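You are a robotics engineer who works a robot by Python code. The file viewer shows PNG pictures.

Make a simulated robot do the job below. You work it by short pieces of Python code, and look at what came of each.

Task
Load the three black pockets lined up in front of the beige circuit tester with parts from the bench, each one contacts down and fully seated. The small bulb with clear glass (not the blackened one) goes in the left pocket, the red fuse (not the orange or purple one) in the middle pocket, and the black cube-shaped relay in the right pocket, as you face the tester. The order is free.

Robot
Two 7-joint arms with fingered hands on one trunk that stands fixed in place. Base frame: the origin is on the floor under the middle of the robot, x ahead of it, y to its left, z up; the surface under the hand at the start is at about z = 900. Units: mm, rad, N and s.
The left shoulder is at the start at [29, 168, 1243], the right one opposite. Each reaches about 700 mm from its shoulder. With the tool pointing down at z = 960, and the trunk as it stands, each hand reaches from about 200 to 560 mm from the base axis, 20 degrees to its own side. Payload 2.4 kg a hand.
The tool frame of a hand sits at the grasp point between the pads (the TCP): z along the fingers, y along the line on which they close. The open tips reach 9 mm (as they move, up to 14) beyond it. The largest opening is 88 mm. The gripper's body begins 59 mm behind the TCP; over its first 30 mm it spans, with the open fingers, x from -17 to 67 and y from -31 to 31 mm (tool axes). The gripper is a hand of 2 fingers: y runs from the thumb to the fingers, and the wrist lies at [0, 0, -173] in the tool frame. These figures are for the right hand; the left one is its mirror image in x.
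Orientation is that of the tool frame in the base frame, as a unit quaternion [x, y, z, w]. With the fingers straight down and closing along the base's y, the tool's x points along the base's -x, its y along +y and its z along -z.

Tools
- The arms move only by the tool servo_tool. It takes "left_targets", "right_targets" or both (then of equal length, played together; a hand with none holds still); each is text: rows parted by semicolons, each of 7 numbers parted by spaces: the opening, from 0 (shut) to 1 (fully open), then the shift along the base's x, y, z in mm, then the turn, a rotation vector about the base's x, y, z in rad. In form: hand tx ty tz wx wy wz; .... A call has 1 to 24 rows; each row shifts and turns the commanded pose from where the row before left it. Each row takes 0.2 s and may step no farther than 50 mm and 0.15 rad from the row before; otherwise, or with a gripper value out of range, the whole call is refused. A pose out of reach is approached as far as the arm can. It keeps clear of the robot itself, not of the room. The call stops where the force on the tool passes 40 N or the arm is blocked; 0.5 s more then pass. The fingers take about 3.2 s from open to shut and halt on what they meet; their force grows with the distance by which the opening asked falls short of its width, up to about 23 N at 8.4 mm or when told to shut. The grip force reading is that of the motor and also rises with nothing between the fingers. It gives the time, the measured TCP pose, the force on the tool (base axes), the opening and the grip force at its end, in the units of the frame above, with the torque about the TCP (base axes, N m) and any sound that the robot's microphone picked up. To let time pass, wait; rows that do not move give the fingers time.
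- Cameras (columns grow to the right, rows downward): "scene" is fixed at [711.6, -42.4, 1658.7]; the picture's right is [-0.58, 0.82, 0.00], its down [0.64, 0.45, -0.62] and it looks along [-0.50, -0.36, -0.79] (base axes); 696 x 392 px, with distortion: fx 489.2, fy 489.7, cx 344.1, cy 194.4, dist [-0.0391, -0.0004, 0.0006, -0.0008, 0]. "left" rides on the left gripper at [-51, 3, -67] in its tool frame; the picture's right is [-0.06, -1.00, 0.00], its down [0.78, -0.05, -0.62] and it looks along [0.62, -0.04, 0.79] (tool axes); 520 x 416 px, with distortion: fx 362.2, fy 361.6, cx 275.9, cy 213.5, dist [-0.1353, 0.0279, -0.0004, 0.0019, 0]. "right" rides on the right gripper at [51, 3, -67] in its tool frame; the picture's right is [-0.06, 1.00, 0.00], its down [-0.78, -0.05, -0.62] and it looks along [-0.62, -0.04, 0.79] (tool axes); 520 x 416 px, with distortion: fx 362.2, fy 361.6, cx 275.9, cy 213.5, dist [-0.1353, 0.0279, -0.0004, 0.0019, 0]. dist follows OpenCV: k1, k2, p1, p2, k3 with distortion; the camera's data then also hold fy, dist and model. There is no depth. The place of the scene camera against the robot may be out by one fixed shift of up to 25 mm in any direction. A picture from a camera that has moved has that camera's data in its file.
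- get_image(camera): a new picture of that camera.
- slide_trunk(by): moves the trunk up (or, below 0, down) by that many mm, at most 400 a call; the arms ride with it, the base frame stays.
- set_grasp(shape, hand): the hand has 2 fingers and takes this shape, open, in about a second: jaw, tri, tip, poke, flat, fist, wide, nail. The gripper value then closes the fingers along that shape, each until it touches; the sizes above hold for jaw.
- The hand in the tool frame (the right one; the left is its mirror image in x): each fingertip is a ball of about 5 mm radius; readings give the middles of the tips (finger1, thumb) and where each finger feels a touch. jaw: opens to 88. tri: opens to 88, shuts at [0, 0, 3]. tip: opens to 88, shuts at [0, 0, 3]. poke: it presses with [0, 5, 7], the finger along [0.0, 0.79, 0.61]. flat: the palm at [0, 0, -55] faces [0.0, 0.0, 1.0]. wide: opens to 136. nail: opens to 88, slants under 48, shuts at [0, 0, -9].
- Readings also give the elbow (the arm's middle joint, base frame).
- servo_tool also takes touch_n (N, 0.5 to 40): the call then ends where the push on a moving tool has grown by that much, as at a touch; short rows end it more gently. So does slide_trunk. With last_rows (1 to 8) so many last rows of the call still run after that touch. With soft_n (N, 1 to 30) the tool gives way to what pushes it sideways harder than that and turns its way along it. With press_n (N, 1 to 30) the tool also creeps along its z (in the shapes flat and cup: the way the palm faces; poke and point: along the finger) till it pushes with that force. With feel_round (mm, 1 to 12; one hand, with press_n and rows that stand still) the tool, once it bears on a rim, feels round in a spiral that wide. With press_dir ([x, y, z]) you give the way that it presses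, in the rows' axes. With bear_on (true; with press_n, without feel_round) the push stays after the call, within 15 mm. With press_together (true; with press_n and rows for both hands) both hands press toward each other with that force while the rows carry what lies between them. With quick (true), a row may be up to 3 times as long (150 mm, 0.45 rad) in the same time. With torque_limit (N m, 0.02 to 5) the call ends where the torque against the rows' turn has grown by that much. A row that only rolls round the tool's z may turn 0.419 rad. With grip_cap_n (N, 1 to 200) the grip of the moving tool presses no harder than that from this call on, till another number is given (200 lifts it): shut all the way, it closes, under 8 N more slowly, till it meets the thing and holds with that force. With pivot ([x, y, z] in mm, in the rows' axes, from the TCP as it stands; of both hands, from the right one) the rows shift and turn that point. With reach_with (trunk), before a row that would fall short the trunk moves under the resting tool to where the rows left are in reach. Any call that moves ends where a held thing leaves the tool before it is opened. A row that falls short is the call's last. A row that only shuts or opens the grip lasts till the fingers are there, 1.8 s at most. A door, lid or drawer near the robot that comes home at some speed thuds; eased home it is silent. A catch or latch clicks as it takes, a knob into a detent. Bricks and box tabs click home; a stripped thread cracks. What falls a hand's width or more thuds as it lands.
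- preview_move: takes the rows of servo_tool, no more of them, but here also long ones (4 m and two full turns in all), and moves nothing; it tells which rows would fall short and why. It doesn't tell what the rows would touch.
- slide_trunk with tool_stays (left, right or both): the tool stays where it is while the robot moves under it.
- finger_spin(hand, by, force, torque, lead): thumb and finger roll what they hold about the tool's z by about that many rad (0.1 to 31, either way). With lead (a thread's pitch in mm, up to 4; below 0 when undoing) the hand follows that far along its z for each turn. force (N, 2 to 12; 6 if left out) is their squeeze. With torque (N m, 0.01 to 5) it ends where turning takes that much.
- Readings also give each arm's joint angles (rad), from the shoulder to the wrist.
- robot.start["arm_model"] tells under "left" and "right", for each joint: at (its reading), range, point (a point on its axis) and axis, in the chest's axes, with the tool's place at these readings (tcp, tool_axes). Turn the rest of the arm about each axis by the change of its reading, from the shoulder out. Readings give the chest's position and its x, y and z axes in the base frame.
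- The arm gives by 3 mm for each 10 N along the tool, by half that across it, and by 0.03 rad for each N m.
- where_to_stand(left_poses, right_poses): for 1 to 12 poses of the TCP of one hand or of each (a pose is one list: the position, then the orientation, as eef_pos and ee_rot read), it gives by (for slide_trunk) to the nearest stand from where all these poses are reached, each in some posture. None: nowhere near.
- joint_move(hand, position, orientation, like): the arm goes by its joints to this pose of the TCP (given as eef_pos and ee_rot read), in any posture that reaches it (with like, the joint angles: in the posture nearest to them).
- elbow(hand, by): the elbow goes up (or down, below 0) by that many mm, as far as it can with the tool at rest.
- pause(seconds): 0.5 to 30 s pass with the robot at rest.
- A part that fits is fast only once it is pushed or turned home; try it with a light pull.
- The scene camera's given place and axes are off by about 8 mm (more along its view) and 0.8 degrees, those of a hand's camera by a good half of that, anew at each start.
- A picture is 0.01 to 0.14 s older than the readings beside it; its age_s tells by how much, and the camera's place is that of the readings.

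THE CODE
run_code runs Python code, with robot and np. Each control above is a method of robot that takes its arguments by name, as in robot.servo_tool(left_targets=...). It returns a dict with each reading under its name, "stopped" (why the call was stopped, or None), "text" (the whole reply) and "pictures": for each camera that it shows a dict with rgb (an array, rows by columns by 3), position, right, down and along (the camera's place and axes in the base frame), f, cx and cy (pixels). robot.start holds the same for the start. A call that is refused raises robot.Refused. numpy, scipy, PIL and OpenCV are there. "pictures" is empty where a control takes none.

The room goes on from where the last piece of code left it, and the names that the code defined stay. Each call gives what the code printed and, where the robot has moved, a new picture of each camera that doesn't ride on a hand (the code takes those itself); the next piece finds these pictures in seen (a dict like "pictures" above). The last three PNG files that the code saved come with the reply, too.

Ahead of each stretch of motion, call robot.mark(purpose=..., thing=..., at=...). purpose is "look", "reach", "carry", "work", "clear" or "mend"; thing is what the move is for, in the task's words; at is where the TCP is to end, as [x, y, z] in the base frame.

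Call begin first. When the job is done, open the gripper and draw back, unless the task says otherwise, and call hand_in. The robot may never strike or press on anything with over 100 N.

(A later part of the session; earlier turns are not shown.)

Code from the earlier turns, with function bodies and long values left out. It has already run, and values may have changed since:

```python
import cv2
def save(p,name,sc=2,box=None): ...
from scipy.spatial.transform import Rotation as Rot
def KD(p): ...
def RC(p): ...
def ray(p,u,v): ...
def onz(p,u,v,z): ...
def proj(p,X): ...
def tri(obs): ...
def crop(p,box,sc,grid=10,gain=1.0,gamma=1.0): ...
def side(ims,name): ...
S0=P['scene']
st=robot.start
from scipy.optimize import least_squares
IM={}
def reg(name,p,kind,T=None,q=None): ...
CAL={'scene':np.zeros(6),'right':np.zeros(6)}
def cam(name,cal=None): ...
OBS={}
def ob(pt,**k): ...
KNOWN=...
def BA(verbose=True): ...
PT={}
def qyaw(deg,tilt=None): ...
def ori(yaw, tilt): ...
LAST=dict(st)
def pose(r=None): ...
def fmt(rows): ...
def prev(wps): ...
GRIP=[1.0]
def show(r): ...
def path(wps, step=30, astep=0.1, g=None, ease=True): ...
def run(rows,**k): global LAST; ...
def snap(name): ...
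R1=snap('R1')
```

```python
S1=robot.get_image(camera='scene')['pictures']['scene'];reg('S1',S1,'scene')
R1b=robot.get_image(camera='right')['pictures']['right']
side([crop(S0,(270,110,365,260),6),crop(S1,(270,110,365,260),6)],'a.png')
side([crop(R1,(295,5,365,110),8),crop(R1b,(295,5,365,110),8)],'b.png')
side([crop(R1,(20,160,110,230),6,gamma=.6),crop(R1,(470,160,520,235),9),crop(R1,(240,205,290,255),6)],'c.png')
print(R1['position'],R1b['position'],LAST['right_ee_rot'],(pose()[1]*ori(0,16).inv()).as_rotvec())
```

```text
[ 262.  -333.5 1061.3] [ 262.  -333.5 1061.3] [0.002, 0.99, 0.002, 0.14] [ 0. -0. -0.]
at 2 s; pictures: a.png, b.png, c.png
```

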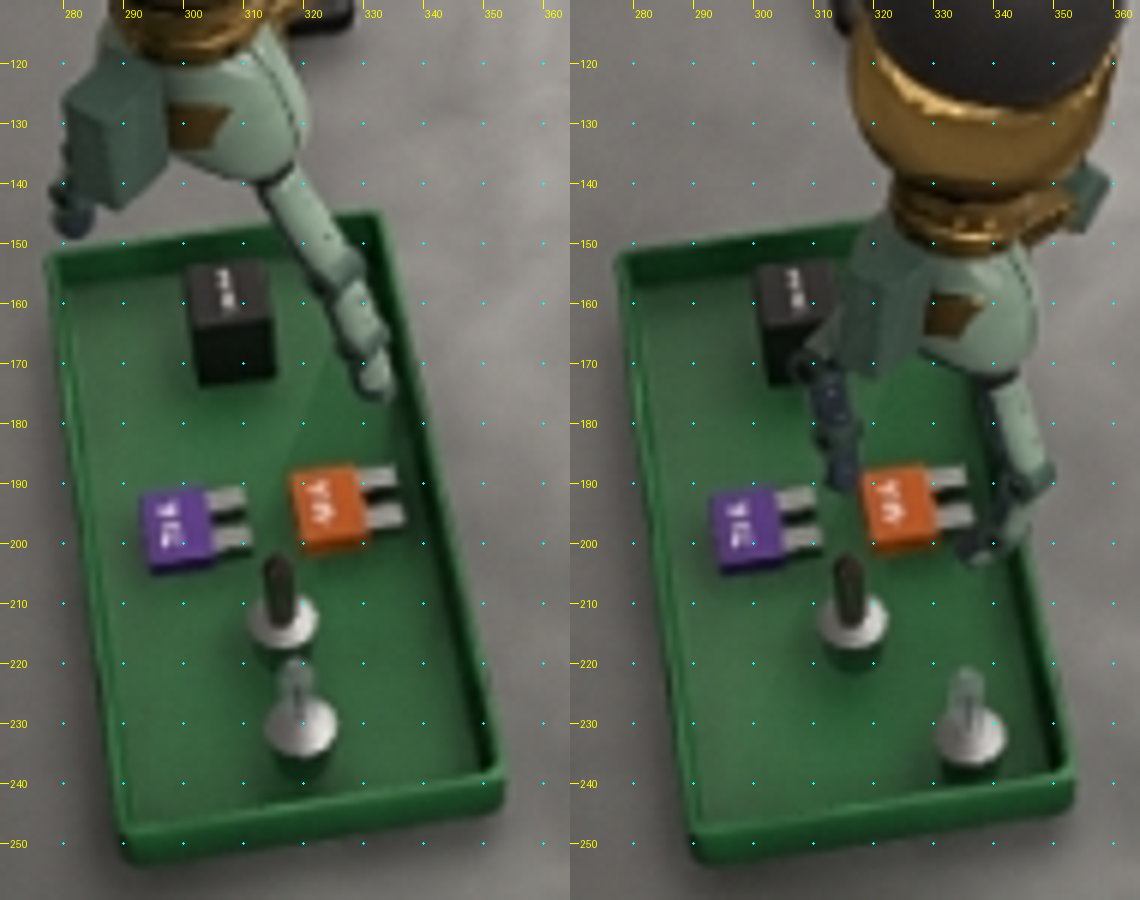

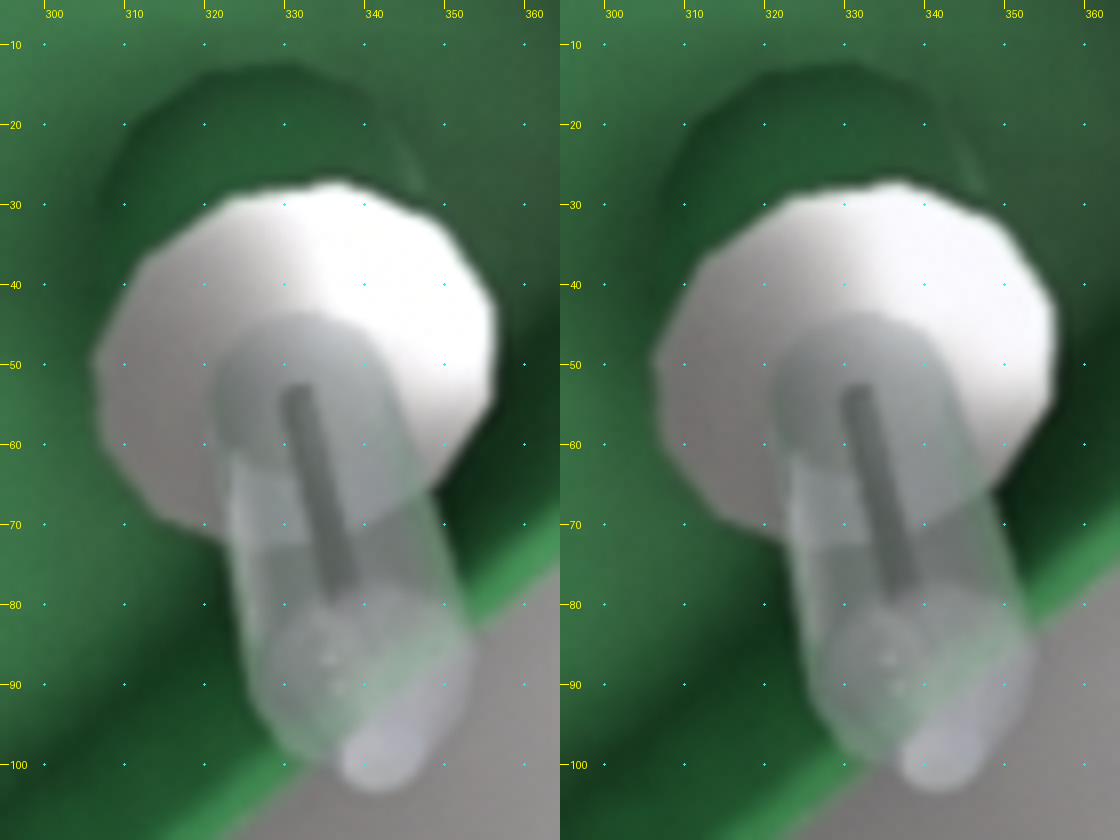

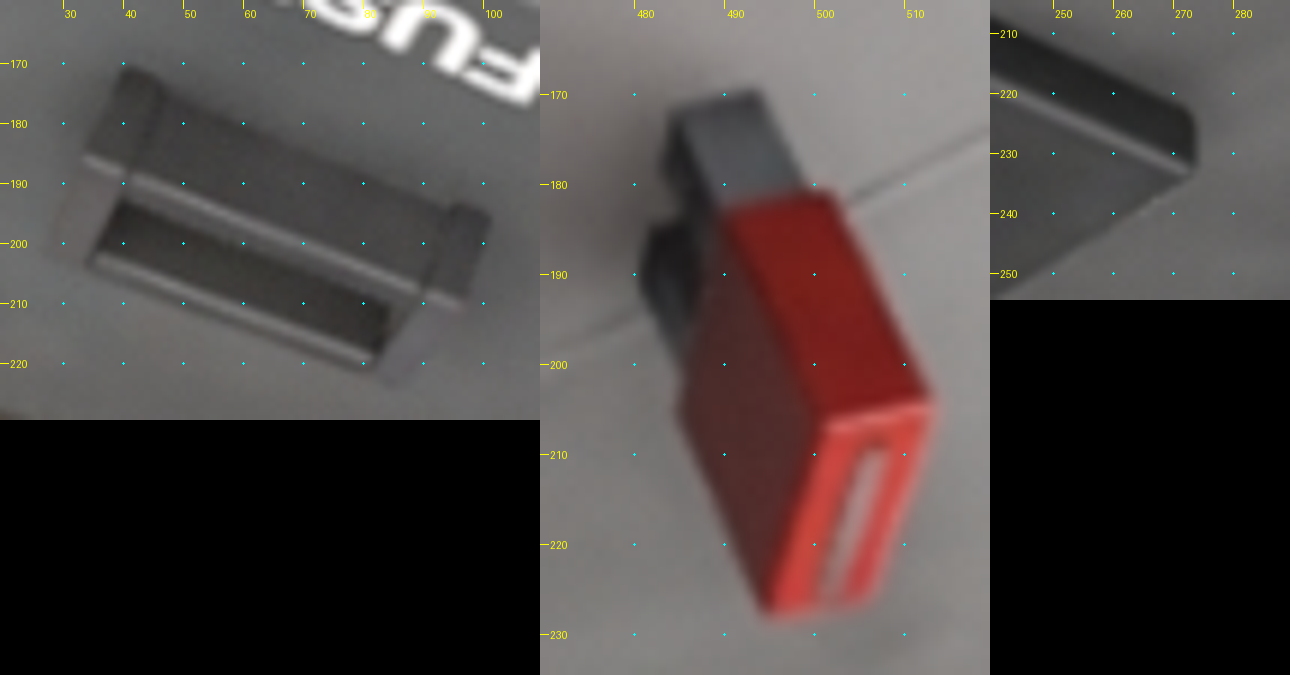

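```python
ob('f1',R1=(501.3,206.7));ob('f2',R1=(513.3,204.5));ob('f3',R1=(506.3,226.5));ob('f4',R1=(494.8,228.3))
ob('fb1',R0=(472.3,153.3),R1=(484.3,171.5));ob('fb2',R0=(479.3,151),R1=(493.5,169.3))
ob('fm1',R0=(477.3,158),R1=(490,182.7));ob('fm2',R0=(486,155.5),R1=(501.7,180.7))
ob('fp_rf',R1=(33.3,185.5));ob('fp_lf',R1=(97,210.5));ob('fp_lb',R1=(86.5,224.5));ob('fp_rb',R1=(26.7,201.5))
ob('fp_rf0',R0=(118,134.7),R1=(40.3,170));ob('fp_lf0',R0=(161.3,163),R1=(101.3,195))
ob('pl_lf',R1=(273.7,233))
def match(a,b,X,half=12,res=0.35,srch=10):
    # point X (on a level plane) as seen in a; find it in b
    ca,cb=cam(a),cam(b)
    def ortho(c,h):
        g=np.arange(-int(h/res),int(h/res)+1)*res;xx,yy=np.meshgrid(g,g)
        uv=proj(c,np.c_[X[0]+xx.ravel(),X[1]+yy.ravel(),np.full(xx.size,X[2])]).reshape(*xx.shape,2).astype(np.float32)
        return cv2.remap(c['rgb'],uv[...,0],uv[...,1],cv2.INTER_CUBIC).astype(np.float32)
    A=ortho(ca,half);B=ortho(cb,half+srch);m=cv2.matchTemplate(B,A,cv2.TM_CCOEFF_NORMED);_,v,_,l=cv2.minMaxLoc(m)
    d=np.array(l,float)
    if 0<l[0]<m.shape[1]-1 and 0<l[1]<m.shape[0]-1:
        for k,(p_,q_) in enumerate([(m[l[1],l[0]-1],m[l[1],l[0]+1]),(m[l[1]-1,l[0]],m[l[1]+1,l[0]])]): d[k]+=.5*(p_-q_)/(p_+q_-2*v)
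    d=(d-(m.shape[0]-1)/2)*res
    return tuple(proj(ca,X)[0]),tuple(proj(cb,np.array(X)+[d[0],d[1],0])[0]),v,d
for n,uv,z,h in [('tFUSE',(157,126),906,13),('trayc1',(283,131),918,9),('trayc2',(397,16),918,7),('purp',(188,17),911,6)]:
    X=onz(cam('R0'),*uv,z);a,b,v,d=match('R0','R1',X,h);a,c,v2,d2=match('R0','S0',X,h);print(n,a,b,v,d,c,v2,d2);ob(n,R0=a,R1=b)
    if v2>.8: ob(n,S0=c)
ob('cone2',S1=(336.3,232),R1=(331.3,49.7));ob('tip2',S1=(335.5,222.3),R1=(342.3,98.5))
ob('green',S0=(184,209),R1=(16,313))
BA()
c=cam('R1');T,Rm=IM['R1']['T'],IM['R1']['R'];print(proj(c,T+IM['R1']['tips']@Rm.T))
crop(R1,(160,160,400,250),5).save('a.png')
```

```text
tFUSE (np.float64(157.02031432537024), np.float64(125.98448217517816)) (np.float64(84.92811720799463), np.float64(161.3200971625948)) 0.973820686340332 [ 6.21 -2.45] (np.float64(252.59051637602482), np.float64(220.7847516221281)) 0.8610654473304749 [-4.2  -1.71]
trayc1 (np.float64(283.01950791523166), np.float64(130.98976959610837)) (np.float64(245.39083282317716), np.float64(168.55382542403038)) 0.9334208965301514 [4.47 0.11] (np.float64(289.8167285375344), np.float64(253.97566621722748)) 0.8071667551994324 [10.15  4.9 ]
trayc2 (np.float64(397.007199908698), np.float64(16.007838688575617)) (np.float64(407.08053476704913), np.float64(32.654552541870174)) 0.9845937490463257 [4.09 0.56] (np.float64(353.4718715271332), np.float64(244.94983453546618)) 0.924932062625885 [9.61 7.63]
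purp (np.float64(188.01810357514313), np.float64(16.994239619652035)) (np.float64(89.7737239847018), np.float64(36.15731922168462)) 0.9862321019172668 [ 3.47 -0.5 ] (np.float64(295.11671912285226), np.float64(203.21288331579183)) 0.8268947005271912 [-0.35 -0.79]
rms 0.7798131472601832
scene [ 13.5    7.7  -28.52] [-0.99  0.    0.13] right [  2.95   0.02 -12.38] [-1.08  0.39  0.17]
rp_rf [ 338.7  -542.    930.49] [0.7, 0.2]
rp_lf [ 366.62 -512.85  930.8 ] [0.3, 0.1]
rp_lb [ 396.05 -543.06  929.62] [0.6, 0.2]
bp_rb [ 493.03 -441.79  929.69] [0.3, 0.2]
bp_rf [ 468.21 -417.17  928.44] [0.7, 0.3]
bp_lf [ 491.98 -390.99  931.19] [0.5, 0.2]
bp_lb [ 517.35 -416.07  931.01] [0.2, 0.1]
fp_rb [ 422.34 -501.02  930.44] [0.7, 1.4, 0.8]
fp_rf [ 407.21 -486.89  929.85] [0.0, 0.3, 0.2]
fp_lf [ 435.87 -456.45  931.  ] [0.0, 0.3, 0.2]
fp_lb [ 451.75 -472.86  930.93] [0.2, 1.0, 0.8]
f1 [ 445.93 -187.57  939.66] [0.4, 0.4, 0.2]
f2 [ 444.41 -179.61  939.41] [0.3, 0.3, 0.1]
f3 [ 471.09 -172.07  940.27] [0.5, 0.4, 0.1]
f4 [ 473.14 -180.22  939.98] [0.5, 0.2, 0.4]
pl_lf [ 498.26 -341.29  916.89] [0.5, 0.5, 0.5]
cone [ 352.12 -333.48  927.5 ] [0.1, 0.0]
fb1 [ 450.99 -184.35  904.4 ] [0.2, 0.2]
fb2 [ 448.68 -178.29  904.63] [0.1, 0.1]
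fm1 [ 448.24 -186.08  917.11] [0.1, 0.1]
fm2 [ 445.36 -179.06  918.08] [0.2, 0.2]
fp_rf0 [ 408.68 -488.08  915.69] [0.1, 0.1]
fp_lf0 [ 437.92 -458.02  916.31] [0.1, 0.1]
tFUSE [ 403.07 -452.61  917.31] [0.3, 0.3, 0.7]
trayc1 [ 415.06 -353.42  920.95] [2.2, 1.1, 2.5]
trayc2 [ 334.5  -272.67  918.48] [2.9, 0.9, 2.3]
purp [ 325.54 -412.76  916.84] [0.3, 0.2, 0.8]
cone2 [ 337.04 -307.21  926.68] [0.1, 0.0]
tip2 [ 337.95 -307.18  959.16] [0.4, 0.1]
green [ 480.51 -530.18  985.78] [0.6, 0.2]
[[354.05 188.87]
 [179.12 195.84]]
at 2 s; pictures: a.png
```

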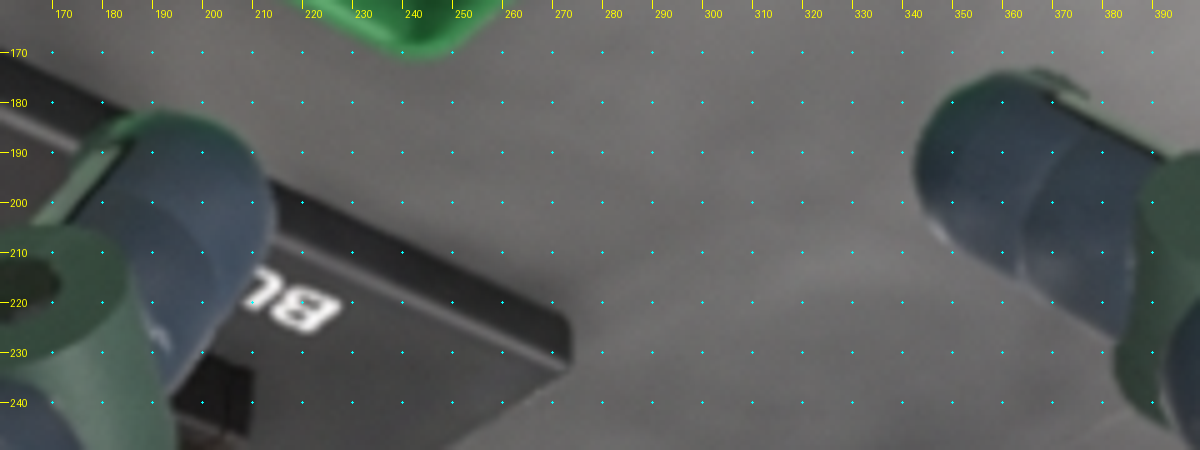

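```python
for n in ['trayc1','trayc2']: OBS[n].pop('S0',None)
def tipsW(n): return IM[n]['T']+IM[n]['tips']@IM[n]['R'].T
KNOWN=KNOWN[:4]+[('R0',[344.39,-308.3,1097.8],(458,191),3),('R0',[344.79,-406.7,1099.7],(103,210),3),
 ('R1',tipsW('R1')[0],(363,194.5),2),('R1',tipsW('R1')[1],(193.5,203),2),('S1',tipsW('R1')[0],(336.8,200.3),1),('S1',tipsW('R1')[1],(314.5,188),1)]
CAL['fs']=np.zeros(2);CAL['pn']={}
def cam(name,cal=None):
    cal=cal or CAL
    e=IM[name];p=dict(e['p']);d=cal[e['kind']]+cal['pn'].get(name,0);Rc=RC(p)
    U,_,V=np.linalg.svd(Rc);Rc=U@V
    p['position']=np.array(p['position'])+Rc@d[:3]
    R2=Rc@Rot.from_rotvec(d[3:]).as_matrix();p['right'],p['down'],p['along']=R2.T
    k=1+cal['fs'][0 if e['kind']=='scene' else 1];p['f']*=k;p['fy']*=k
    return p
ZP={}  # point -> (z, sigma)
LEVEL=[['rp_rf','rp_lf','rp_lb','bp_rb','bp_rf','bp_lf','bp_lb','fp_rb','fp_rf','fp_lf','fp_lb'],['f1','f2','f3','f4'],['tFUSE','pl_lf']]
def BA(verbose=True):
    names=[n for n in OBS if len(OBS[n])>=2];ix={n:k for k,n in enumerate(names)}
    X0=np.array([tri([(cam(i),*uv) for i,uv in OBS[n].items()])[0] for n in names])
    used=[i for i in IM if any(i in OBS[n] for n in names) or any(k[0]==i for k in KNOWN)]
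    hs=[i for i in used if IM[i]['kind']=='right'];o=14+6*len(hs)
    def unp(x): return {'scene':x[:6],'right':x[6:12],'fs':x[12:14],'pn':{h:x[14+6*k:20+6*k] for k,h in enumerate(hs)}}
    idxs={i:[k for k,n in enumerate(names) if i in OBS[n]] for i in used};uvs={i:np.array([OBS[names[k]][i] for k in idxs[i]]) for i in used}
    def f(x):
        cal=unp(x);X=x[o:].reshape(-1,3);r=[x[:3]/18,x[3:6]/0.012,x[6:9]/np.array([3.5,3.5,8]),x[9:12]/0.008,x[12:14]/0.01,(x[14:o].reshape(-1,6)/np.array([.3,.3,.3,.002,.002,.002])).ravel()]
        C={i:cam(i,cal) for i in used}
        for i in used:
            if idxs[i]: r.append(((proj(C[i],X[idxs[i]])-uvs[i])/0.6).ravel())
        for i,Xk,uv,s in KNOWN: r.append((proj(C[i],Xk)[0]-uv)/s)
        for n,(z,s) in ZP.items(): r.append([(X[ix[n],2]-z)/s])
        for L in LEVEL:
            z=X[[ix[n] for n in L],2];r.append((z-z.mean())/.4)
        return np.concatenate(r)
    s=least_squares(f,np.concatenate([CAL['scene'],CAL['right'],CAL['fs']]+[CAL['pn'].get(h,np.zeros(6)) for h in hs]+[X0.ravel()]),x_scale='jac',loss='soft_l1',f_scale=2,max_nfev=40)
    CAL.update(unp(s.x))
    PT.update({n:x for n,x in zip(names,s.x[o:].reshape(-1,3))})
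    print('rms',np.sqrt(np.mean(s.fun**2)));print('scene',CAL['scene'][:3],np.degrees(CAL['scene'][3:]),'right',CAL['right'][:3],np.degrees(CAL['right'][3:]),CAL['fs']*100)
    print({h:np.r_[v[:3],np.degrees(v[3:])] for h,v in CAL['pn'].items()})
    for n in names:
        if verbose is True or (verbose and n.startswith(verbose)): print(n,PT[n],[round(float(np.linalg.norm(proj(cam(i),PT[n])[0]-uv)),1) for i,uv in OBS[n].items()])
    print([(i,(proj(cam(i),X)[0]-uv).round(1)) for i,X,uv,_ in KNOWN])
ZP={'fb1':(900,4)}
BA()
```

```text
rms 0.5427626716810057
scene [ 16.5    5.69 -28.85] [-1.16 -0.24  0.3 ] right [  0.21  -0.5  -12.35] [-0.48  0.38  0.17] [-0.02  0.15]
{'R0': array([ 0.09,  0.09,  0.22, -0.15, -0.01, -0.03]), 'R1': array([-0.09, -0.1 , -0.23,  0.11,  0.03,  0.04])}
rp_rf [ 337.3  -546.82  926.23] [0.3, 0.1]
rp_lf [ 365.57 -517.38  926.24] [0.6, 0.2]
rp_lb [ 394.89 -546.98  926.18] [0.4, 0.2]
bp_rb [ 492.22 -444.86  926.13] [0.5, 0.2]
bp_rf [ 466.67 -419.86  926.06] [1.2, 0.4]
bp_lf [ 491.84 -394.01  926.29] [0.4, 0.3]
bp_lb [ 517.21 -419.25  926.26] [0.4, 0.2]
fp_rb [ 421.63 -504.96  926.25] [0.6, 1.4, 0.7]
fp_rf [ 406.15 -490.47  926.16] [0.3, 0.4, 0.2]
fp_lf [ 435.52 -460.2   926.36] [0.2, 0.3, 0.4]
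fp_lb [ 451.39 -476.64  926.3 ] [0.4, 1.0, 0.8]
f1 [ 445.34 -188.99  935.81] [0.3, 0.4, 0.2]
f2 [ 443.71 -181.06  935.74] [0.4, 0.1, 0.1]
f3 [ 470.83 -173.25  935.95] [0.5, 0.2, 0.2]
f4 [ 472.73 -181.59  935.84] [0.5, 0.0, 0.2]
pl_lf [ 497.57 -343.86  912.5 ] [0.7, 0.5, 0.3]
cone [ 350.93 -335.85  922.76] [0.2, 0.1]
fb1 [ 449.85 -185.91  900.46] [0.3, 0.2]
fb2 [ 447.44 -179.89  900.82] [0.2, 0.1]
fm1 [ 447.07 -187.78  913.43] [0.2, 0.1]
fm2 [ 444.15 -180.75  914.49] [0.1, 0.1]
fp_rf0 [ 407.61 -491.81  911.69] [0.1, 0.0]
fp_lf0 [ 437.16 -461.56  911.93] [0.1, 0.1]
tFUSE [ 402.38 -456.42  912.74] [0.0, 0.1, 0.6]
trayc1 [ 409.82 -355.75  921.87] [0.2, 0.1]
trayc2 [ 329.54 -277.33  922.68] [0.0, 0.0]
purp [ 323.84 -415.98  913.73] [0.1, 0.1, 0.2]
cone2 [ 336.27 -309.34  922.59] [0.0, 0.0]
tip2 [ 337.42 -309.38  955.82] [0.0, 0.0]
green [ 480.09 -533.7   981.67] [0.2, 0.1]
[('S0', array([ 0.8, -0.6])), ('S0', array([0.7, 0.1])), ('S0', array([-0.5,  1.2])), ('S0', array([0.1, 0.5])), ('R0', array([-2.3, -3. ])), ('R0', array([6. , 0.9])), ('R1', array([1.3, 1. ])), ('R1', array([-4.2, -0.5])), ('S1', array([ 0.1, -0.2])), ('S1', array([ 0.5, -0.3]))]
at 2 s; pictures: none, as the robot has not moved
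```

```python
robot.mark(purpose='reach',thing='small bulb with clear glass',at=[336,-309,943])
r=run(path([([334,-312,978],ori(0,16)),([336,-309.3,957],ori(0,16))],step=16,g=0.32))
R2=snap('R2');save(R2,'r.png',2)
reg('S2',r['pictures']['scene'],'scene') if 'scene' in r['pictures'] else print(r['pictures'].keys())
```

```text
{'stopped': None, 'time_s': 3.8, 'right_eef_pos': [336.8, -309.5, 954.7], 'right_contact_force': [-0.7, -0.3, 0.2], 'right_moment': [0.05, -0.03, -0.04], 'right_finger_gap': 27.6, 'right_grip_force': 0.1, 'right_fingertips': [[-0.1, 19.1, 3.9], [-0.6, -19.9, 3.0]]}
   right_joint angles: [0.316, 1.344, -0.613, 2.061, 1.038, -1.175, -0.901]
   right_elbow: [71.3, -427.1, 1176.5]
   right joints allow a turn about the tool's z of: [5.76, -2.094]
   chest position: [12.4, -1.3, 1243.4]
dict_keys([])
at 4 s; pictures: scene, r.png
```

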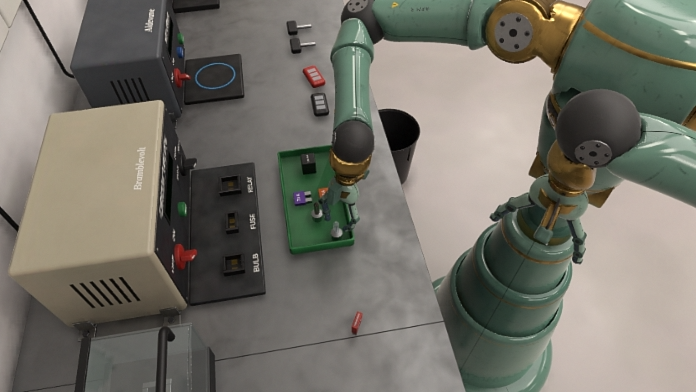

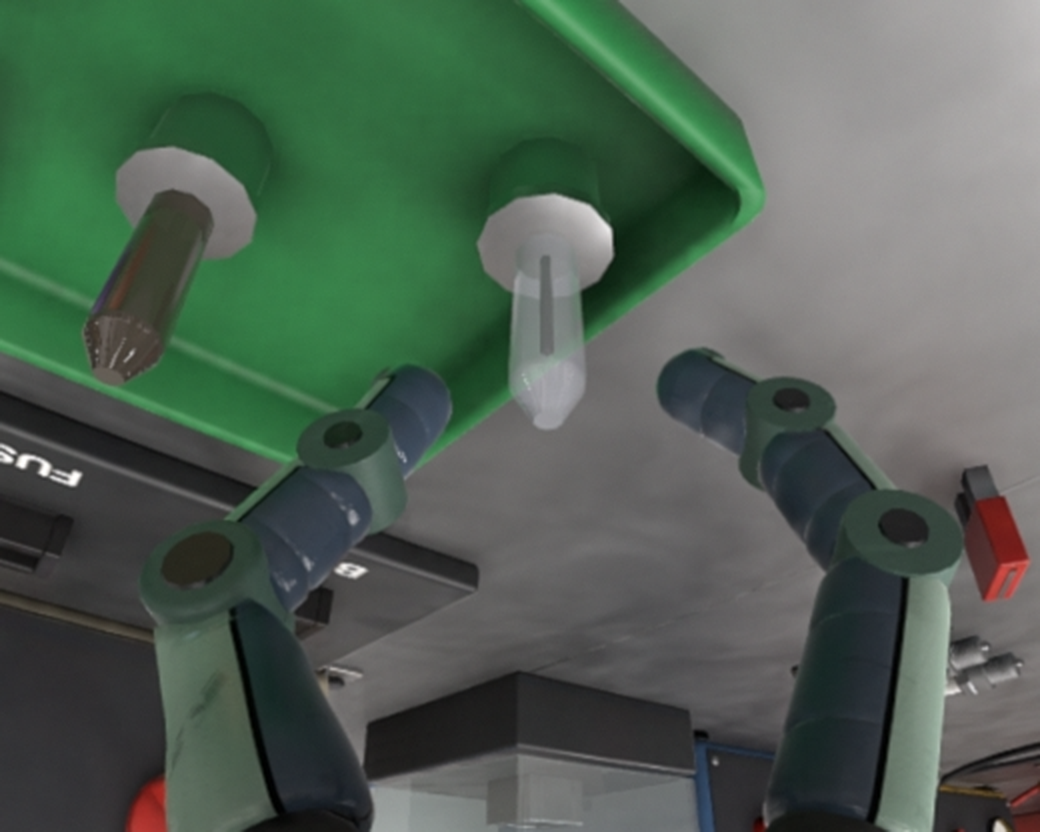

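```python
S2=seen['scene'];reg('S2',S2,'scene')
side([crop(R2,(230,60,315,225),6),crop(R2,(470,225,520,305),9),crop(R2,(215,270,250,305),8)],'a.png')
side([crop(S2,(305,195,365,255),12),crop(R2,(30,40,145,200),5)],'b.png')
c=cam('R2')
for n in ['cone2','tip2','f1','f2','f3','f4','fb1','fb2','pl_lf']: print(n,proj(c,PT[n]))
print(tipsW('R2'),proj(c,tipsW('R2')),proj(cam('S2'),tipsW('R2')))
```

```text
cone2 [[274.96 123.42]]
tip2 [[277.12 209.17]]
f1 [[501.26 283.14]]
f2 [[515.59 280.76]]
f3 [[506.42 298.77]]
f4 [[492.6  300.81]]
fb1 [[483.13 233.99]]
fb2 [[493.96 231.88]]
pl_lf [[239.25 295.17]]
[[ 337.94 -290.42  950.86]
 [ 338.22 -329.41  952.1 ]] [[345.5  192.48]
 [205.22 203.56]] [[344.12 229.18]
 [326.22 218.44]]
at 4 s; pictures: a.png, b.png
```

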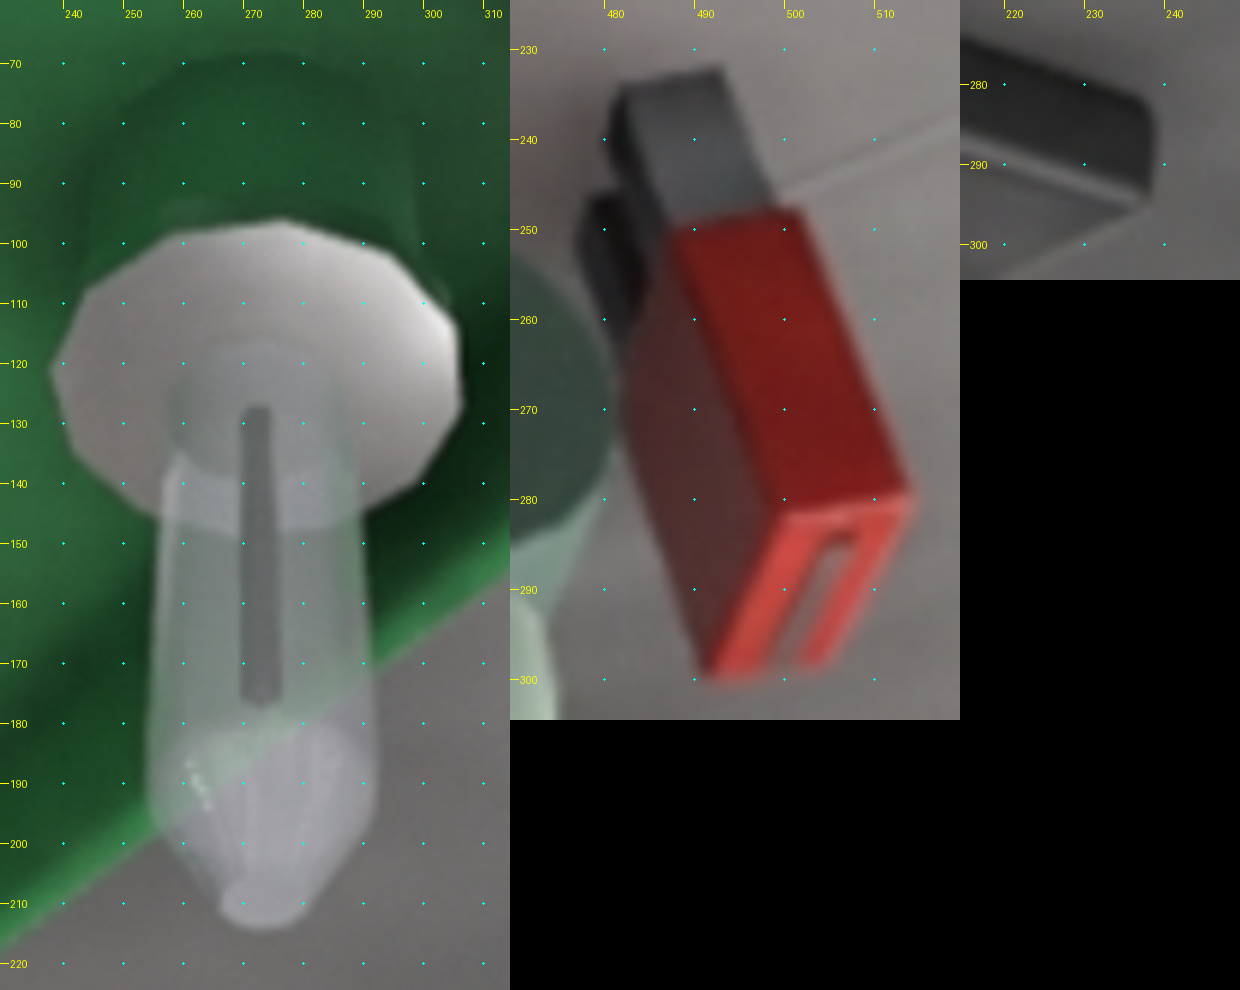

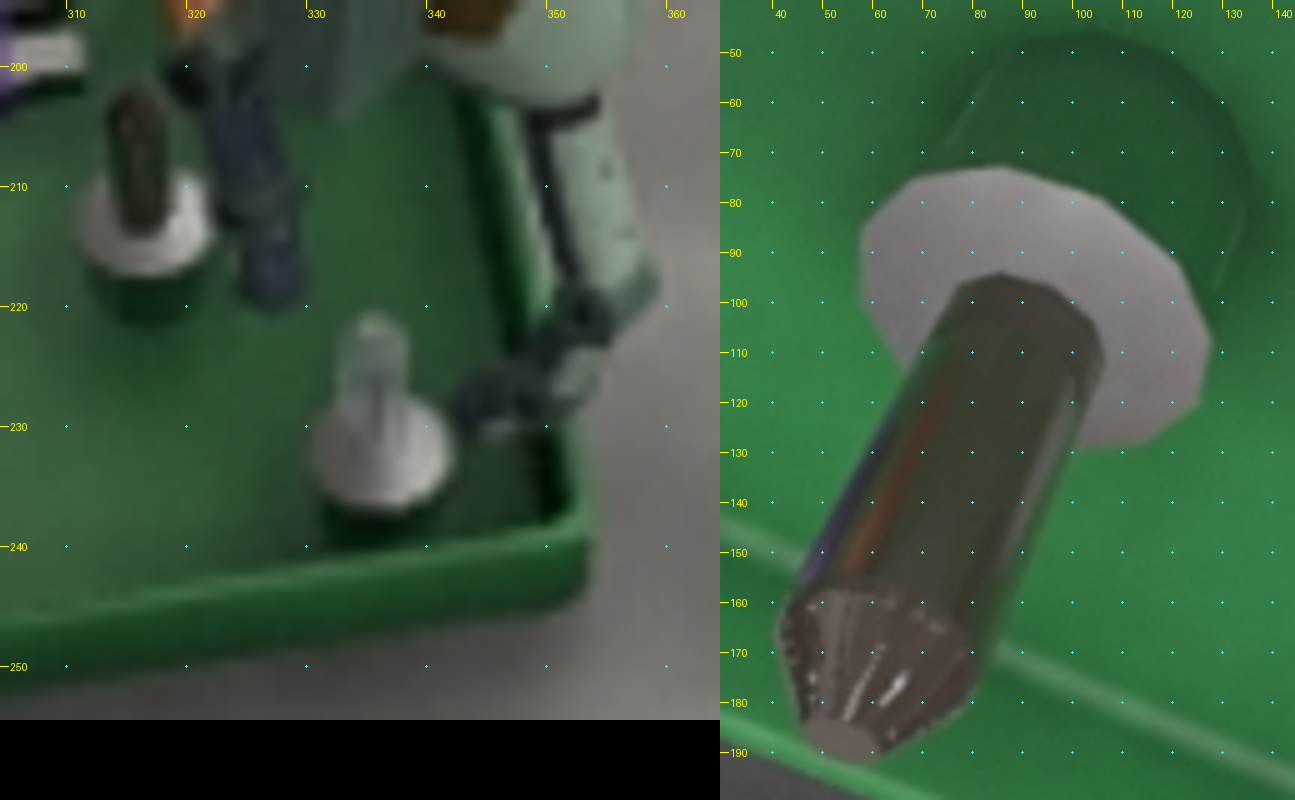

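```python
ob('cone2',R2=(272.2,124.3),R1=(331.3,50.3));ob('tip2',R2=(273.3,209.8));OBS['tip2'].pop('S1')
ob('fil',R1=(331.6,53.8),R2=(272.2,128.5))
ob('f1',R2=(500,281.7));ob('f2',R2=(514.3,279.7));ob('f3',R2=(505,298.5));ob('f4',R2=(491.5,300.3));ob('fb1',R2=(482.3,234));ob('fb2',R2=(493,231.8));ob('fm1',R2=(487,250));ob('fm2',R2=(501.7,247.3));ob('pl_lf',R2=(238.3,294.7))
ob('kcone',R2=(93,102.5),S2=(316.5,213),R0=(264,11.5))
KNOWN+=[('R2',tipsW('R2')[0],(348.7,194.5),2),('R2',tipsW('R2')[1],(205,203),2),('S2',tipsW('R2')[0],(345,228),1),('S2',tipsW('R2')[1],(327,217.7),1)]
BA(('cone2','tip2','fil','kc','bp','fp','f1','fb','pl'))
c=cam('R2')
for uv in [(237.8,121.3),(306.7,127.5),(276.5,96)]: print(onz(c,*uv,PT['cone2'][2])-PT['cone2'])
for z in [902,904,906]: print(z,[onz(c,*uv,z)-PT['cone2'] for uv in [(272,68),(245,88),(297.5,88)]])
print([onz(c,*uv,949)-PT['cone2'] for uv in [(253.5,193),(292.3,193)]])
```

```text
rms 0.5435153331837128
scene [ 19.76   4.59 -27.8 ] [-1.26 -0.5   0.45] right [  0.41  -0.68 -11.55] [-0.53  0.2  -0.04] [-0.11  0.08]
{'R0': array([ 0.14,  0.11,  0.17, -0.16, -0.02, -0.03]), 'R1': array([-0.26, -0.14, -0.22,  0.13,  0.01,  0.02]), 'R2': array([ 0.11,  0.03,  0.03, -0.01,  0.03,  0.01])}
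bp_rb [ 492.8  -445.84  926.1 ] [0.4, 0.2]
bp_rf [ 467.14 -420.81  926.03] [1.3, 0.4]
bp_lf [ 492.25 -394.92  926.24] [0.3, 0.2]
bp_lb [ 517.72 -420.19  926.23] [0.5, 0.2]
fp_rb [ 422.31 -506.19  926.26] [0.6, 1.5, 0.8]
fp_rf [ 406.77 -491.61  926.16] [0.3, 0.3, 0.2]
fp_lf [ 436.08 -461.22  926.33] [0.2, 0.3, 0.4]
fp_lb [ 452.02 -477.73  926.29] [0.4, 1.0, 0.8]
f1 [ 445.65 -189.8   934.35] [0.3, 0.4, 0.3, 0.4]
pl_lf [ 498.01 -344.81  912.03] [0.7, 0.5, 0.3, 0.1]
fb1 [ 449.59 -187.36  899.93] [0.2, 0.5, 0.3]
fb2 [ 447.29 -181.33  900.14] [0.1, 0.3, 0.2]
fp_rf0 [ 408.17 -492.97  911.77] [0.1, 0.1]
fp_lf0 [ 437.73 -462.67  911.88] [0.0, 0.0]
cone2 [ 336.66 -310.33  922.64] [0.3, 0.2, 0.2]
tip2 [ 336.94 -310.32  956.28] [0.2, 0.1]
fil [ 337.37 -310.37  923.97] [0.3, 0.2]
kcone [ 323.66 -365.31  921.64] [0.1, 0.1, 0.1]
[('S0', array([ 1. , -0.8])), ('S0', array([ 0.5, -0.1])), ('S0', array([-0.4,  1.1])), ('S0', array([0.2, 0.5])), ('R0', array([-0.3, -2.2])), ('R0', array([5.6, 0.5])), ('R1', array([3.4, 2. ])), ('R1', array([-3.5, -0.2])), ('S1', array([ 0.4, -0.4])), ('S1', array([ 0.8, -0.4])), ('R2', array([-2.6, -1.7])), ('R2', array([-0.3,  0.4])), ('S2', array([-0.4,  1. ])), ('S2', array([-0.3,  0.6]))]
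[ -1.99 -10.83   0.  ]
[ 2.14 10.98  0.  ]
[-10.78   1.92   0.  ]
902 [array([ -7.28,   0.49, -20.64]), array([  0.15,  -9.65, -20.64]), array([  1.45,   9.07, -20.64])]
904 [array([ -8.55,   0.56, -18.64]), array([ -1.25,  -9.39, -18.64]), array([  0.03,   8.98, -18.64])]
906 [array([ -9.81,   0.62, -16.64]), array([ -2.65,  -9.14, -16.64]), array([ -1.39,   8.89, -16.64])]
[array([ 1.86, -5.59, 26.36]), array([ 2.67,  5.24, 26.36])]
at 4 s; pictures: none, as the robot has not moved
```

```python
Z=lambda g,n=1:[[g,0,0,0,0,0,0] for _ in range(n)]
tgt=np.array([336.0,-310.2,943])
r=run(path([(tgt,None)],step=7)+Z(GRIP[0]))
e=tgt-pose()[0];print(e)
if abs(e[0])<0.9 and abs(e[1])<1.5:
    r=run(Z(0,2),grip_cap_n=10)
R3=snap('R3');save(R3,'r.png',2)
```

```text
{'stopped': None, 'time_s': 4.6, 'right_eef_pos': [336.4, -310.3, 942.9], 'right_contact_force': [0.6, 0.3, 0.1], 'right_moment': [-0.01, 0.0, 0.01], 'right_finger_gap': 27.6, 'right_grip_force': 0.1, 'right_fingertips': [[-0.1, 19.1, 3.9], [-0.6, -19.9, 3.0]]}
   right_joint angles: [0.3, 1.325, -0.627, 2.037, 1.012, -1.15, -0.906]
   right_elbow: [70.2, -426.6, 1171.5]
   right joints allow a turn about the tool's z of: [5.585, -2.094]
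   chest position: [12.5, -1.3, 1243.4]
[-0.4  0.1  0.1]
{'stopped': None, 'time_s': 6.2, 'right_eef_pos': [336.5, -310.6, 943.0], 'right_contact_force': [0.3, 0.2, -0.3], 'right_moment': [-0.03, -0.01, 0.0], 'right_finger_gap': 6.0, 'right_grip_force': 10.1, 'right_fingertips': [[0.7, 7.0, 2.2], [-0.1, -7.8, 2.5]]}
   right_mean force: [-0.01, 0.23, 0.22]
   right_touch: [[-0.1, 5.6, 2.9], [-0.7, -4.5, 3.5]]
   right_joint angles: [0.3, 1.326, -0.627, 2.035, 1.012, -1.148, -0.906]
   right_elbow: [70.2, -426.6, 1171.5]
   right joints allow a turn about the tool's z of: [5.585, -2.094]
   chest position: [12.5, -1.3, 1243.4]
at 6 s; pictures: scene, r.png
```

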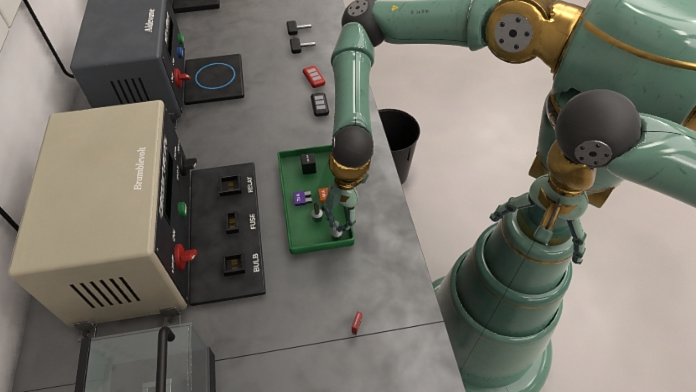

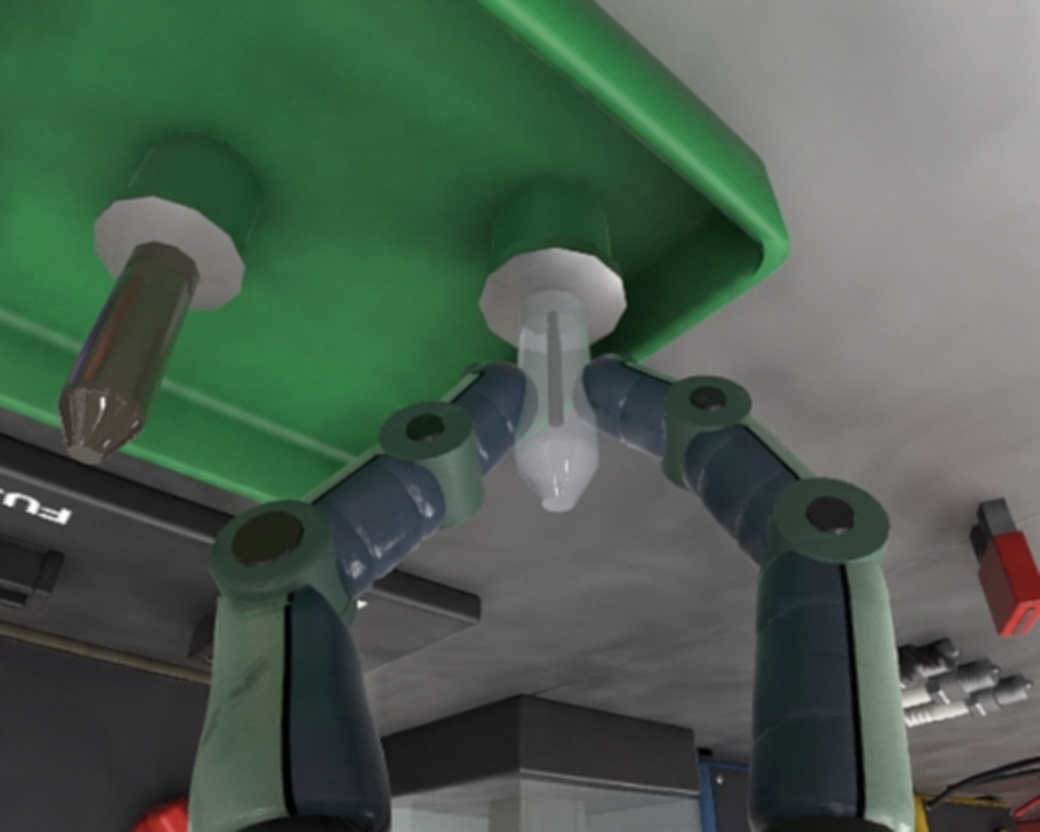

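```python
BP=np.mean([PT[n] for n in ['bp_rb','bp_rf','bp_lf','bp_lb']],0);print(BP)
robot.mark(purpose='carry',thing='small bulb with clear glass',at=[492,-420.5,950])
r=run(path([([337,-310.6,975],None),([360,-327,995],None),([470,-405,995],None),([491,-420,980],ori(0,16))],step=20)+Z(0))
R4=snap('R4');save(R4,'r.png',2)
crop(R4,(200,20,360,200),6,gamma=.6).save('a.png')
c=cam('R4')
for n in ['bp_rb','bp_rf','bp_lf','bp_lb','pl_lf']: print(n,proj(c,PT[n]))
```

```text
[ 492.47 -420.44  926.15]
{'stopped': None, 'time_s': 9.4, 'right_eef_pos': [491.0, -419.6, 979.6], 'right_contact_force': [-0.9, 0.5, -0.2], 'right_moment': [-0.01, 0.0, 0.01], 'right_finger_gap': 6.0, 'right_grip_force': 9.8, 'right_fingertips': [[0.7, 7.0, 2.2], [-0.1, -7.8, 2.5]]}
   right_touch: [[0.0, 5.0, 2.6], [0.6, -5.3, 2.7]]
   right_joint angles: [0.96, 0.86, -0.641, 0.942, 1.047, -1.351, -1.709]
   right_elbow: [193.6, -363.4, 1147.1]
   right joints allow a turn about the tool's z of: [5.411, -1.222]
   chest position: [12.8, -2.4, 1243.8]
bp_rb [[200.41  96.47]]
bp_rf [[264.11  22.83]]
bp_lf [[342.33  87.05]]
bp_lb [[275.06 142.4 ]]
pl_lf [[460.15  74.59]]
at 9 s; pictures: scene, r.png, a.png
```

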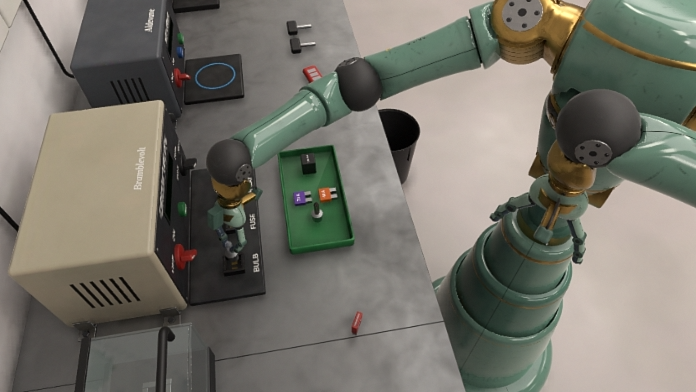

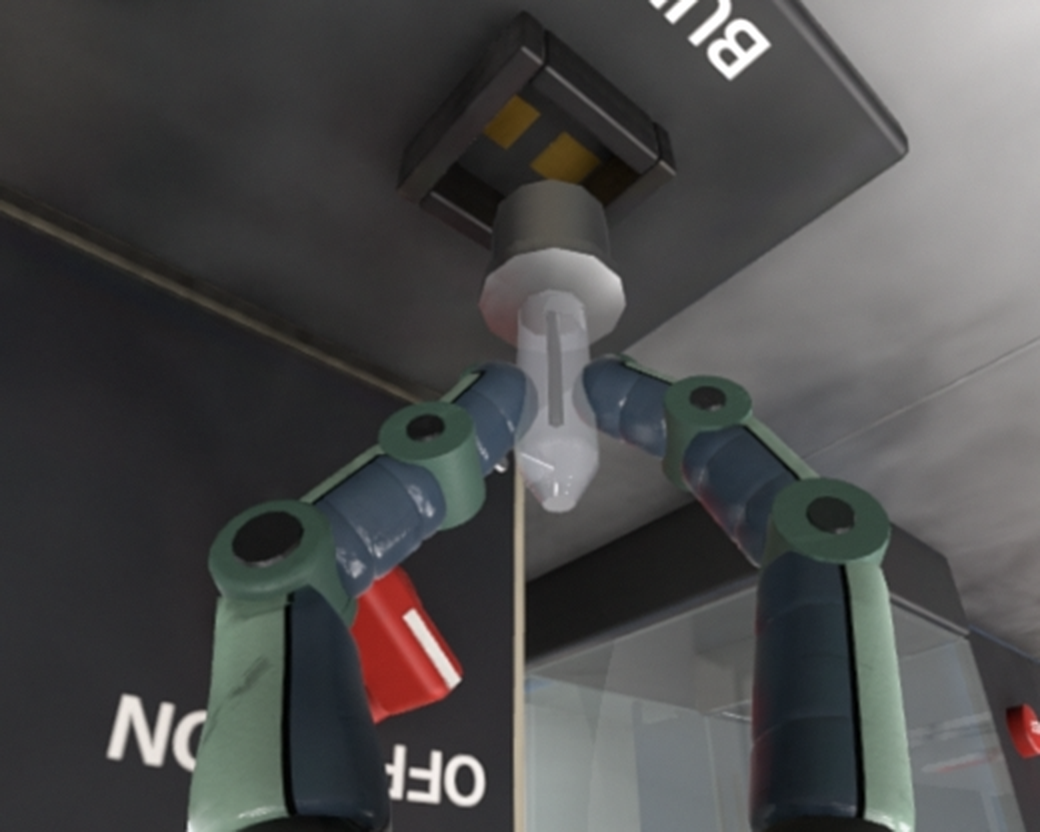

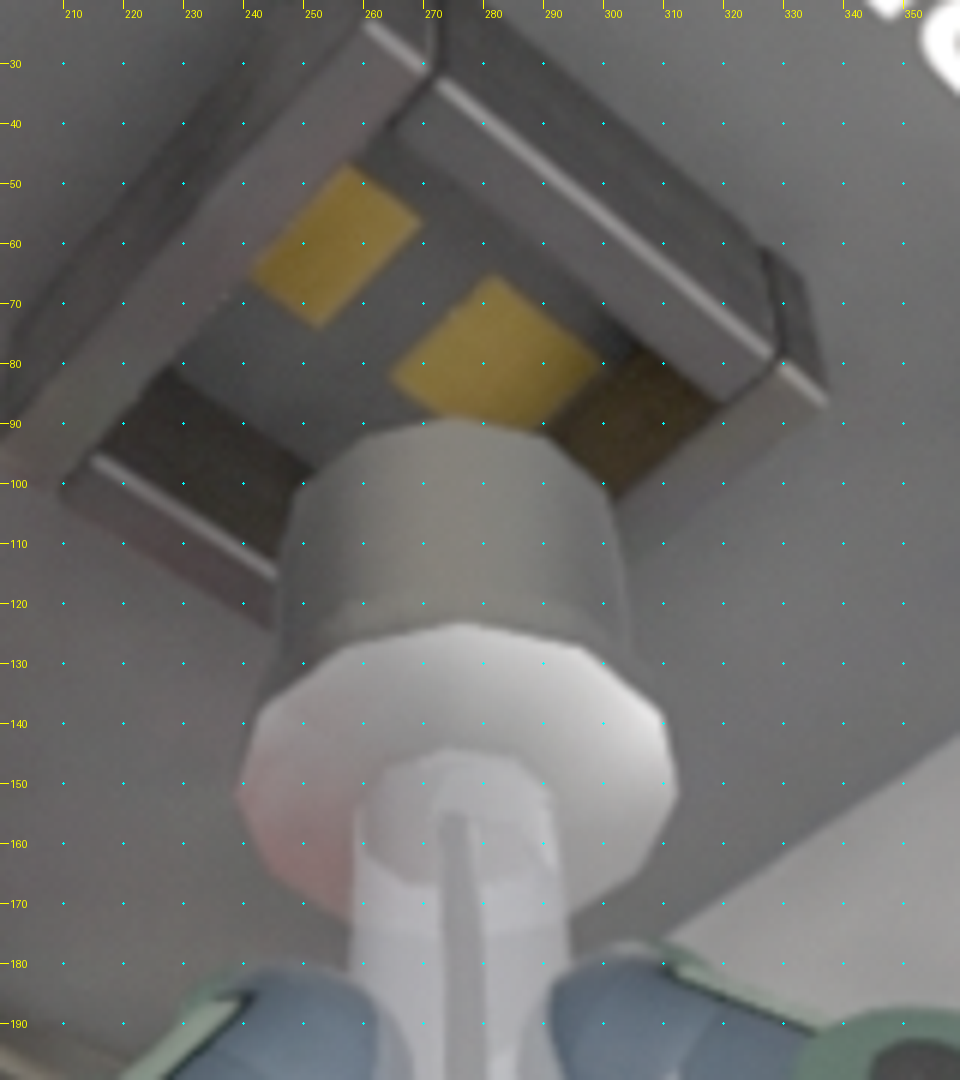

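```python
ob('bp_rf',R4=(259.5,23));ob('bp_lf',R4=(338,87));ob('bp_rb',R4=(198.3,93.5));ob('pl_lf',R4=(453,75))
ob('bp_rf0',R4=(262.5,5.5),R0=(214,190))
X=onz(cam('R4'),366,22,912);a,b,v,d=match('R4','R0',X,6,res=.25,srch=6);print(v,d);ob('tB',R4=a,R0=b);LEVEL[2].append('tB')
BA(('bp','fp','f1','fb','pl','tB','cone2'))
c=cam('R4');z=PT['bp_rf'][2]
Q=[onz(c,*OBS[n]['R4'],z) for n in ['bp_rb','bp_rf','bp_lf']];print(Q,(Q[0]+Q[2])/2,np.linalg.norm(Q[0]-Q[1]),np.linalg.norm(Q[2]-Q[1]),np.degrees(np.arctan2(*(Q[2]-Q[1])[1::-1])),np.degrees(np.arctan2(*(Q[0]-Q[1])[1::-1])))
Q=[onz(c,*uv,z) for uv in [(214.5,95),(264.5,41.5),(319.5,86.5)]];print(Q,(Q[0]+Q[2])/2,np.linalg.norm(Q[0]-Q[1]),np.linalg.norm(Q[2]-Q[1]))
dz=979.6-943
print('flange',onz(c,275.7,151.5,PT['cone2'][2]+dz),'tip',onz(c,278.7,252,PT['tip2'][2]+dz))
```

```text
0.9124611616134644 [1.17 0.85]
rms 0.5724448881659686
scene [ 16.38   4.05 -29.  ] [-1.3  -0.27  0.49] right [  0.61  -0.21 -12.17] [-0.29  0.11  0.18] [-0.28  0.18]
{'R0': array([ 0.05,  0.14,  0.18, -0.22, -0.05, -0.04]), 'R1': array([-0.31, -0.17, -0.14,  0.14, -0.03,  0.03]), 'R2': array([ 0.14, -0.03,  0.08,  0.03,  0.01,  0.02]), 'R4': array([ 0.1 ,  0.06, -0.14, -0.01,  0.08, -0.  ])}
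bp_rb [ 492.1  -446.38  924.81] [0.7, 0.5, 0.3]
bp_rf [ 467.33 -421.75  924.76] [1.2, 0.4, 0.1]
bp_lf [ 492.77 -395.66  925.04] [0.5, 0.2, 0.2]
bp_lb [ 517.81 -421.05  924.98] [0.5, 0.3]
fp_rb [ 421.8  -507.15  925.01] [0.6, 1.5, 0.8]
fp_rf [ 406.28 -492.48  924.93] [0.3, 0.3, 0.2]
fp_lf [ 435.81 -462.03  925.1 ] [0.2, 0.3, 0.4]
fp_lb [ 451.71 -478.63  925.04] [0.4, 0.9, 0.8]
f1 [ 446.2  -189.72  934.05] [0.3, 0.4, 0.3, 0.4]
pl_lf [ 499.24 -345.69  910.4 ] [0.4, 1.1, 0.1, 0.3, 0.6]
fb1 [ 449.97 -187.26  899.57] [0.1, 0.4, 0.3]
fb2 [ 447.69 -181.2   899.8 ] [0.1, 0.3, 0.2]
fp_rf0 [ 407.54 -493.73  910.59] [0.1, 0.1]
fp_lf0 [ 437.36 -463.41  910.66] [0.0, 0.0]
cone2 [ 336.37 -310.15  922.52] [0.5, 0.4, 0.3]
bp_rf0 [ 466.18 -420.82  914.86] [0.2, 0.5]
tB [ 475.81 -385.12  910.94] [0.3, 1.0]
[('S0', array([ 0.7, -1.2])), ('S0', array([ 0.7, -0.2])), ('S0', array([-0.2,  1.2])), ('S0', array([0.4, 0.7])), ('R0', array([-0.9, -3.5])), ('R0', array([6.8, 0.4])), ('R1', array([3.1, 1.6])), ('R1', array([-2.9,  0.1])), ('S1', array([ 0.4, -0.4])), ('S1', array([ 0.9, -0.4])), ('R2', array([-3.2, -1.7])), ('R2', array([-0.2,  1. ])), ('S2', array([-0.5,  0.9])), ('S2', array([-0.3,  0.5]))]
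[array([ 492.  , -446.32,  924.76]), array([ 467.35, -421.78,  924.76]), array([ 493.04, -395.61,  924.76])] [ 492.52 -420.97  924.76] 34.785138067642066 36.67041807341229 45.52575933633587 -44.87618188420795
[array([ 493.22, -440.55,  924.76]), array([ 473.73, -420.71,  924.76]), array([ 492.44, -402.33,  924.76])] [ 492.83 -421.44  924.76] 27.813651156733183 26.22946332783072
flange [ 489.89 -418.75  959.12] tip [ 489.68 -418.81  993.09]
at 9 s; pictures: none, as the robot has not moved
```

```python
r=run(path([([493.1,-422,972],None),([493.1,-422,954],None)],step=5,ease=False)+[[0,0,0,-1,0,0,0]]*8,touch_n=2.5)
R5=snap('R5');save(R5,'r.png',2)
```

```text
{'stopped': "stopped in row 14 (right hand): the force on the tool changed by as much as was asked; the commanded pose now lies on the row's line, as far along as the tool got", 'time_s': 12.6, 'right_eef_pos': [494.9, -422.2, 949.5], 'right_contact_force': [-0.3, 0.8, -0.4], 'right_moment': [-0.01, -0.04, 0.01], 'right_finger_gap': 6.3, 'right_grip_force': 9.9, 'right_fingertips': [[0.7, 7.0, 2.2], [-0.1, -7.8, 2.5]]}
   right_touch: [[0.2, 5.4, 3.7], [-0.5, -5.3, 2.9]]
   right_joint angles: [0.951, 0.806, -0.646, 0.82, 1.035, -1.271, -1.77]
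   right_elbow: [199.0, -353.1, 1137.1]
   right joints allow a turn about the tool's z of: [5.411, -1.222]
   chest position: [12.8, -2.3, 1243.7]
   stopped in row 14 (right hand): the force on the tool changed by as much as was asked; the commanded pose now lies on the row's line, as far along as the tool got
at 13 s; pictures: scene, r.png
```

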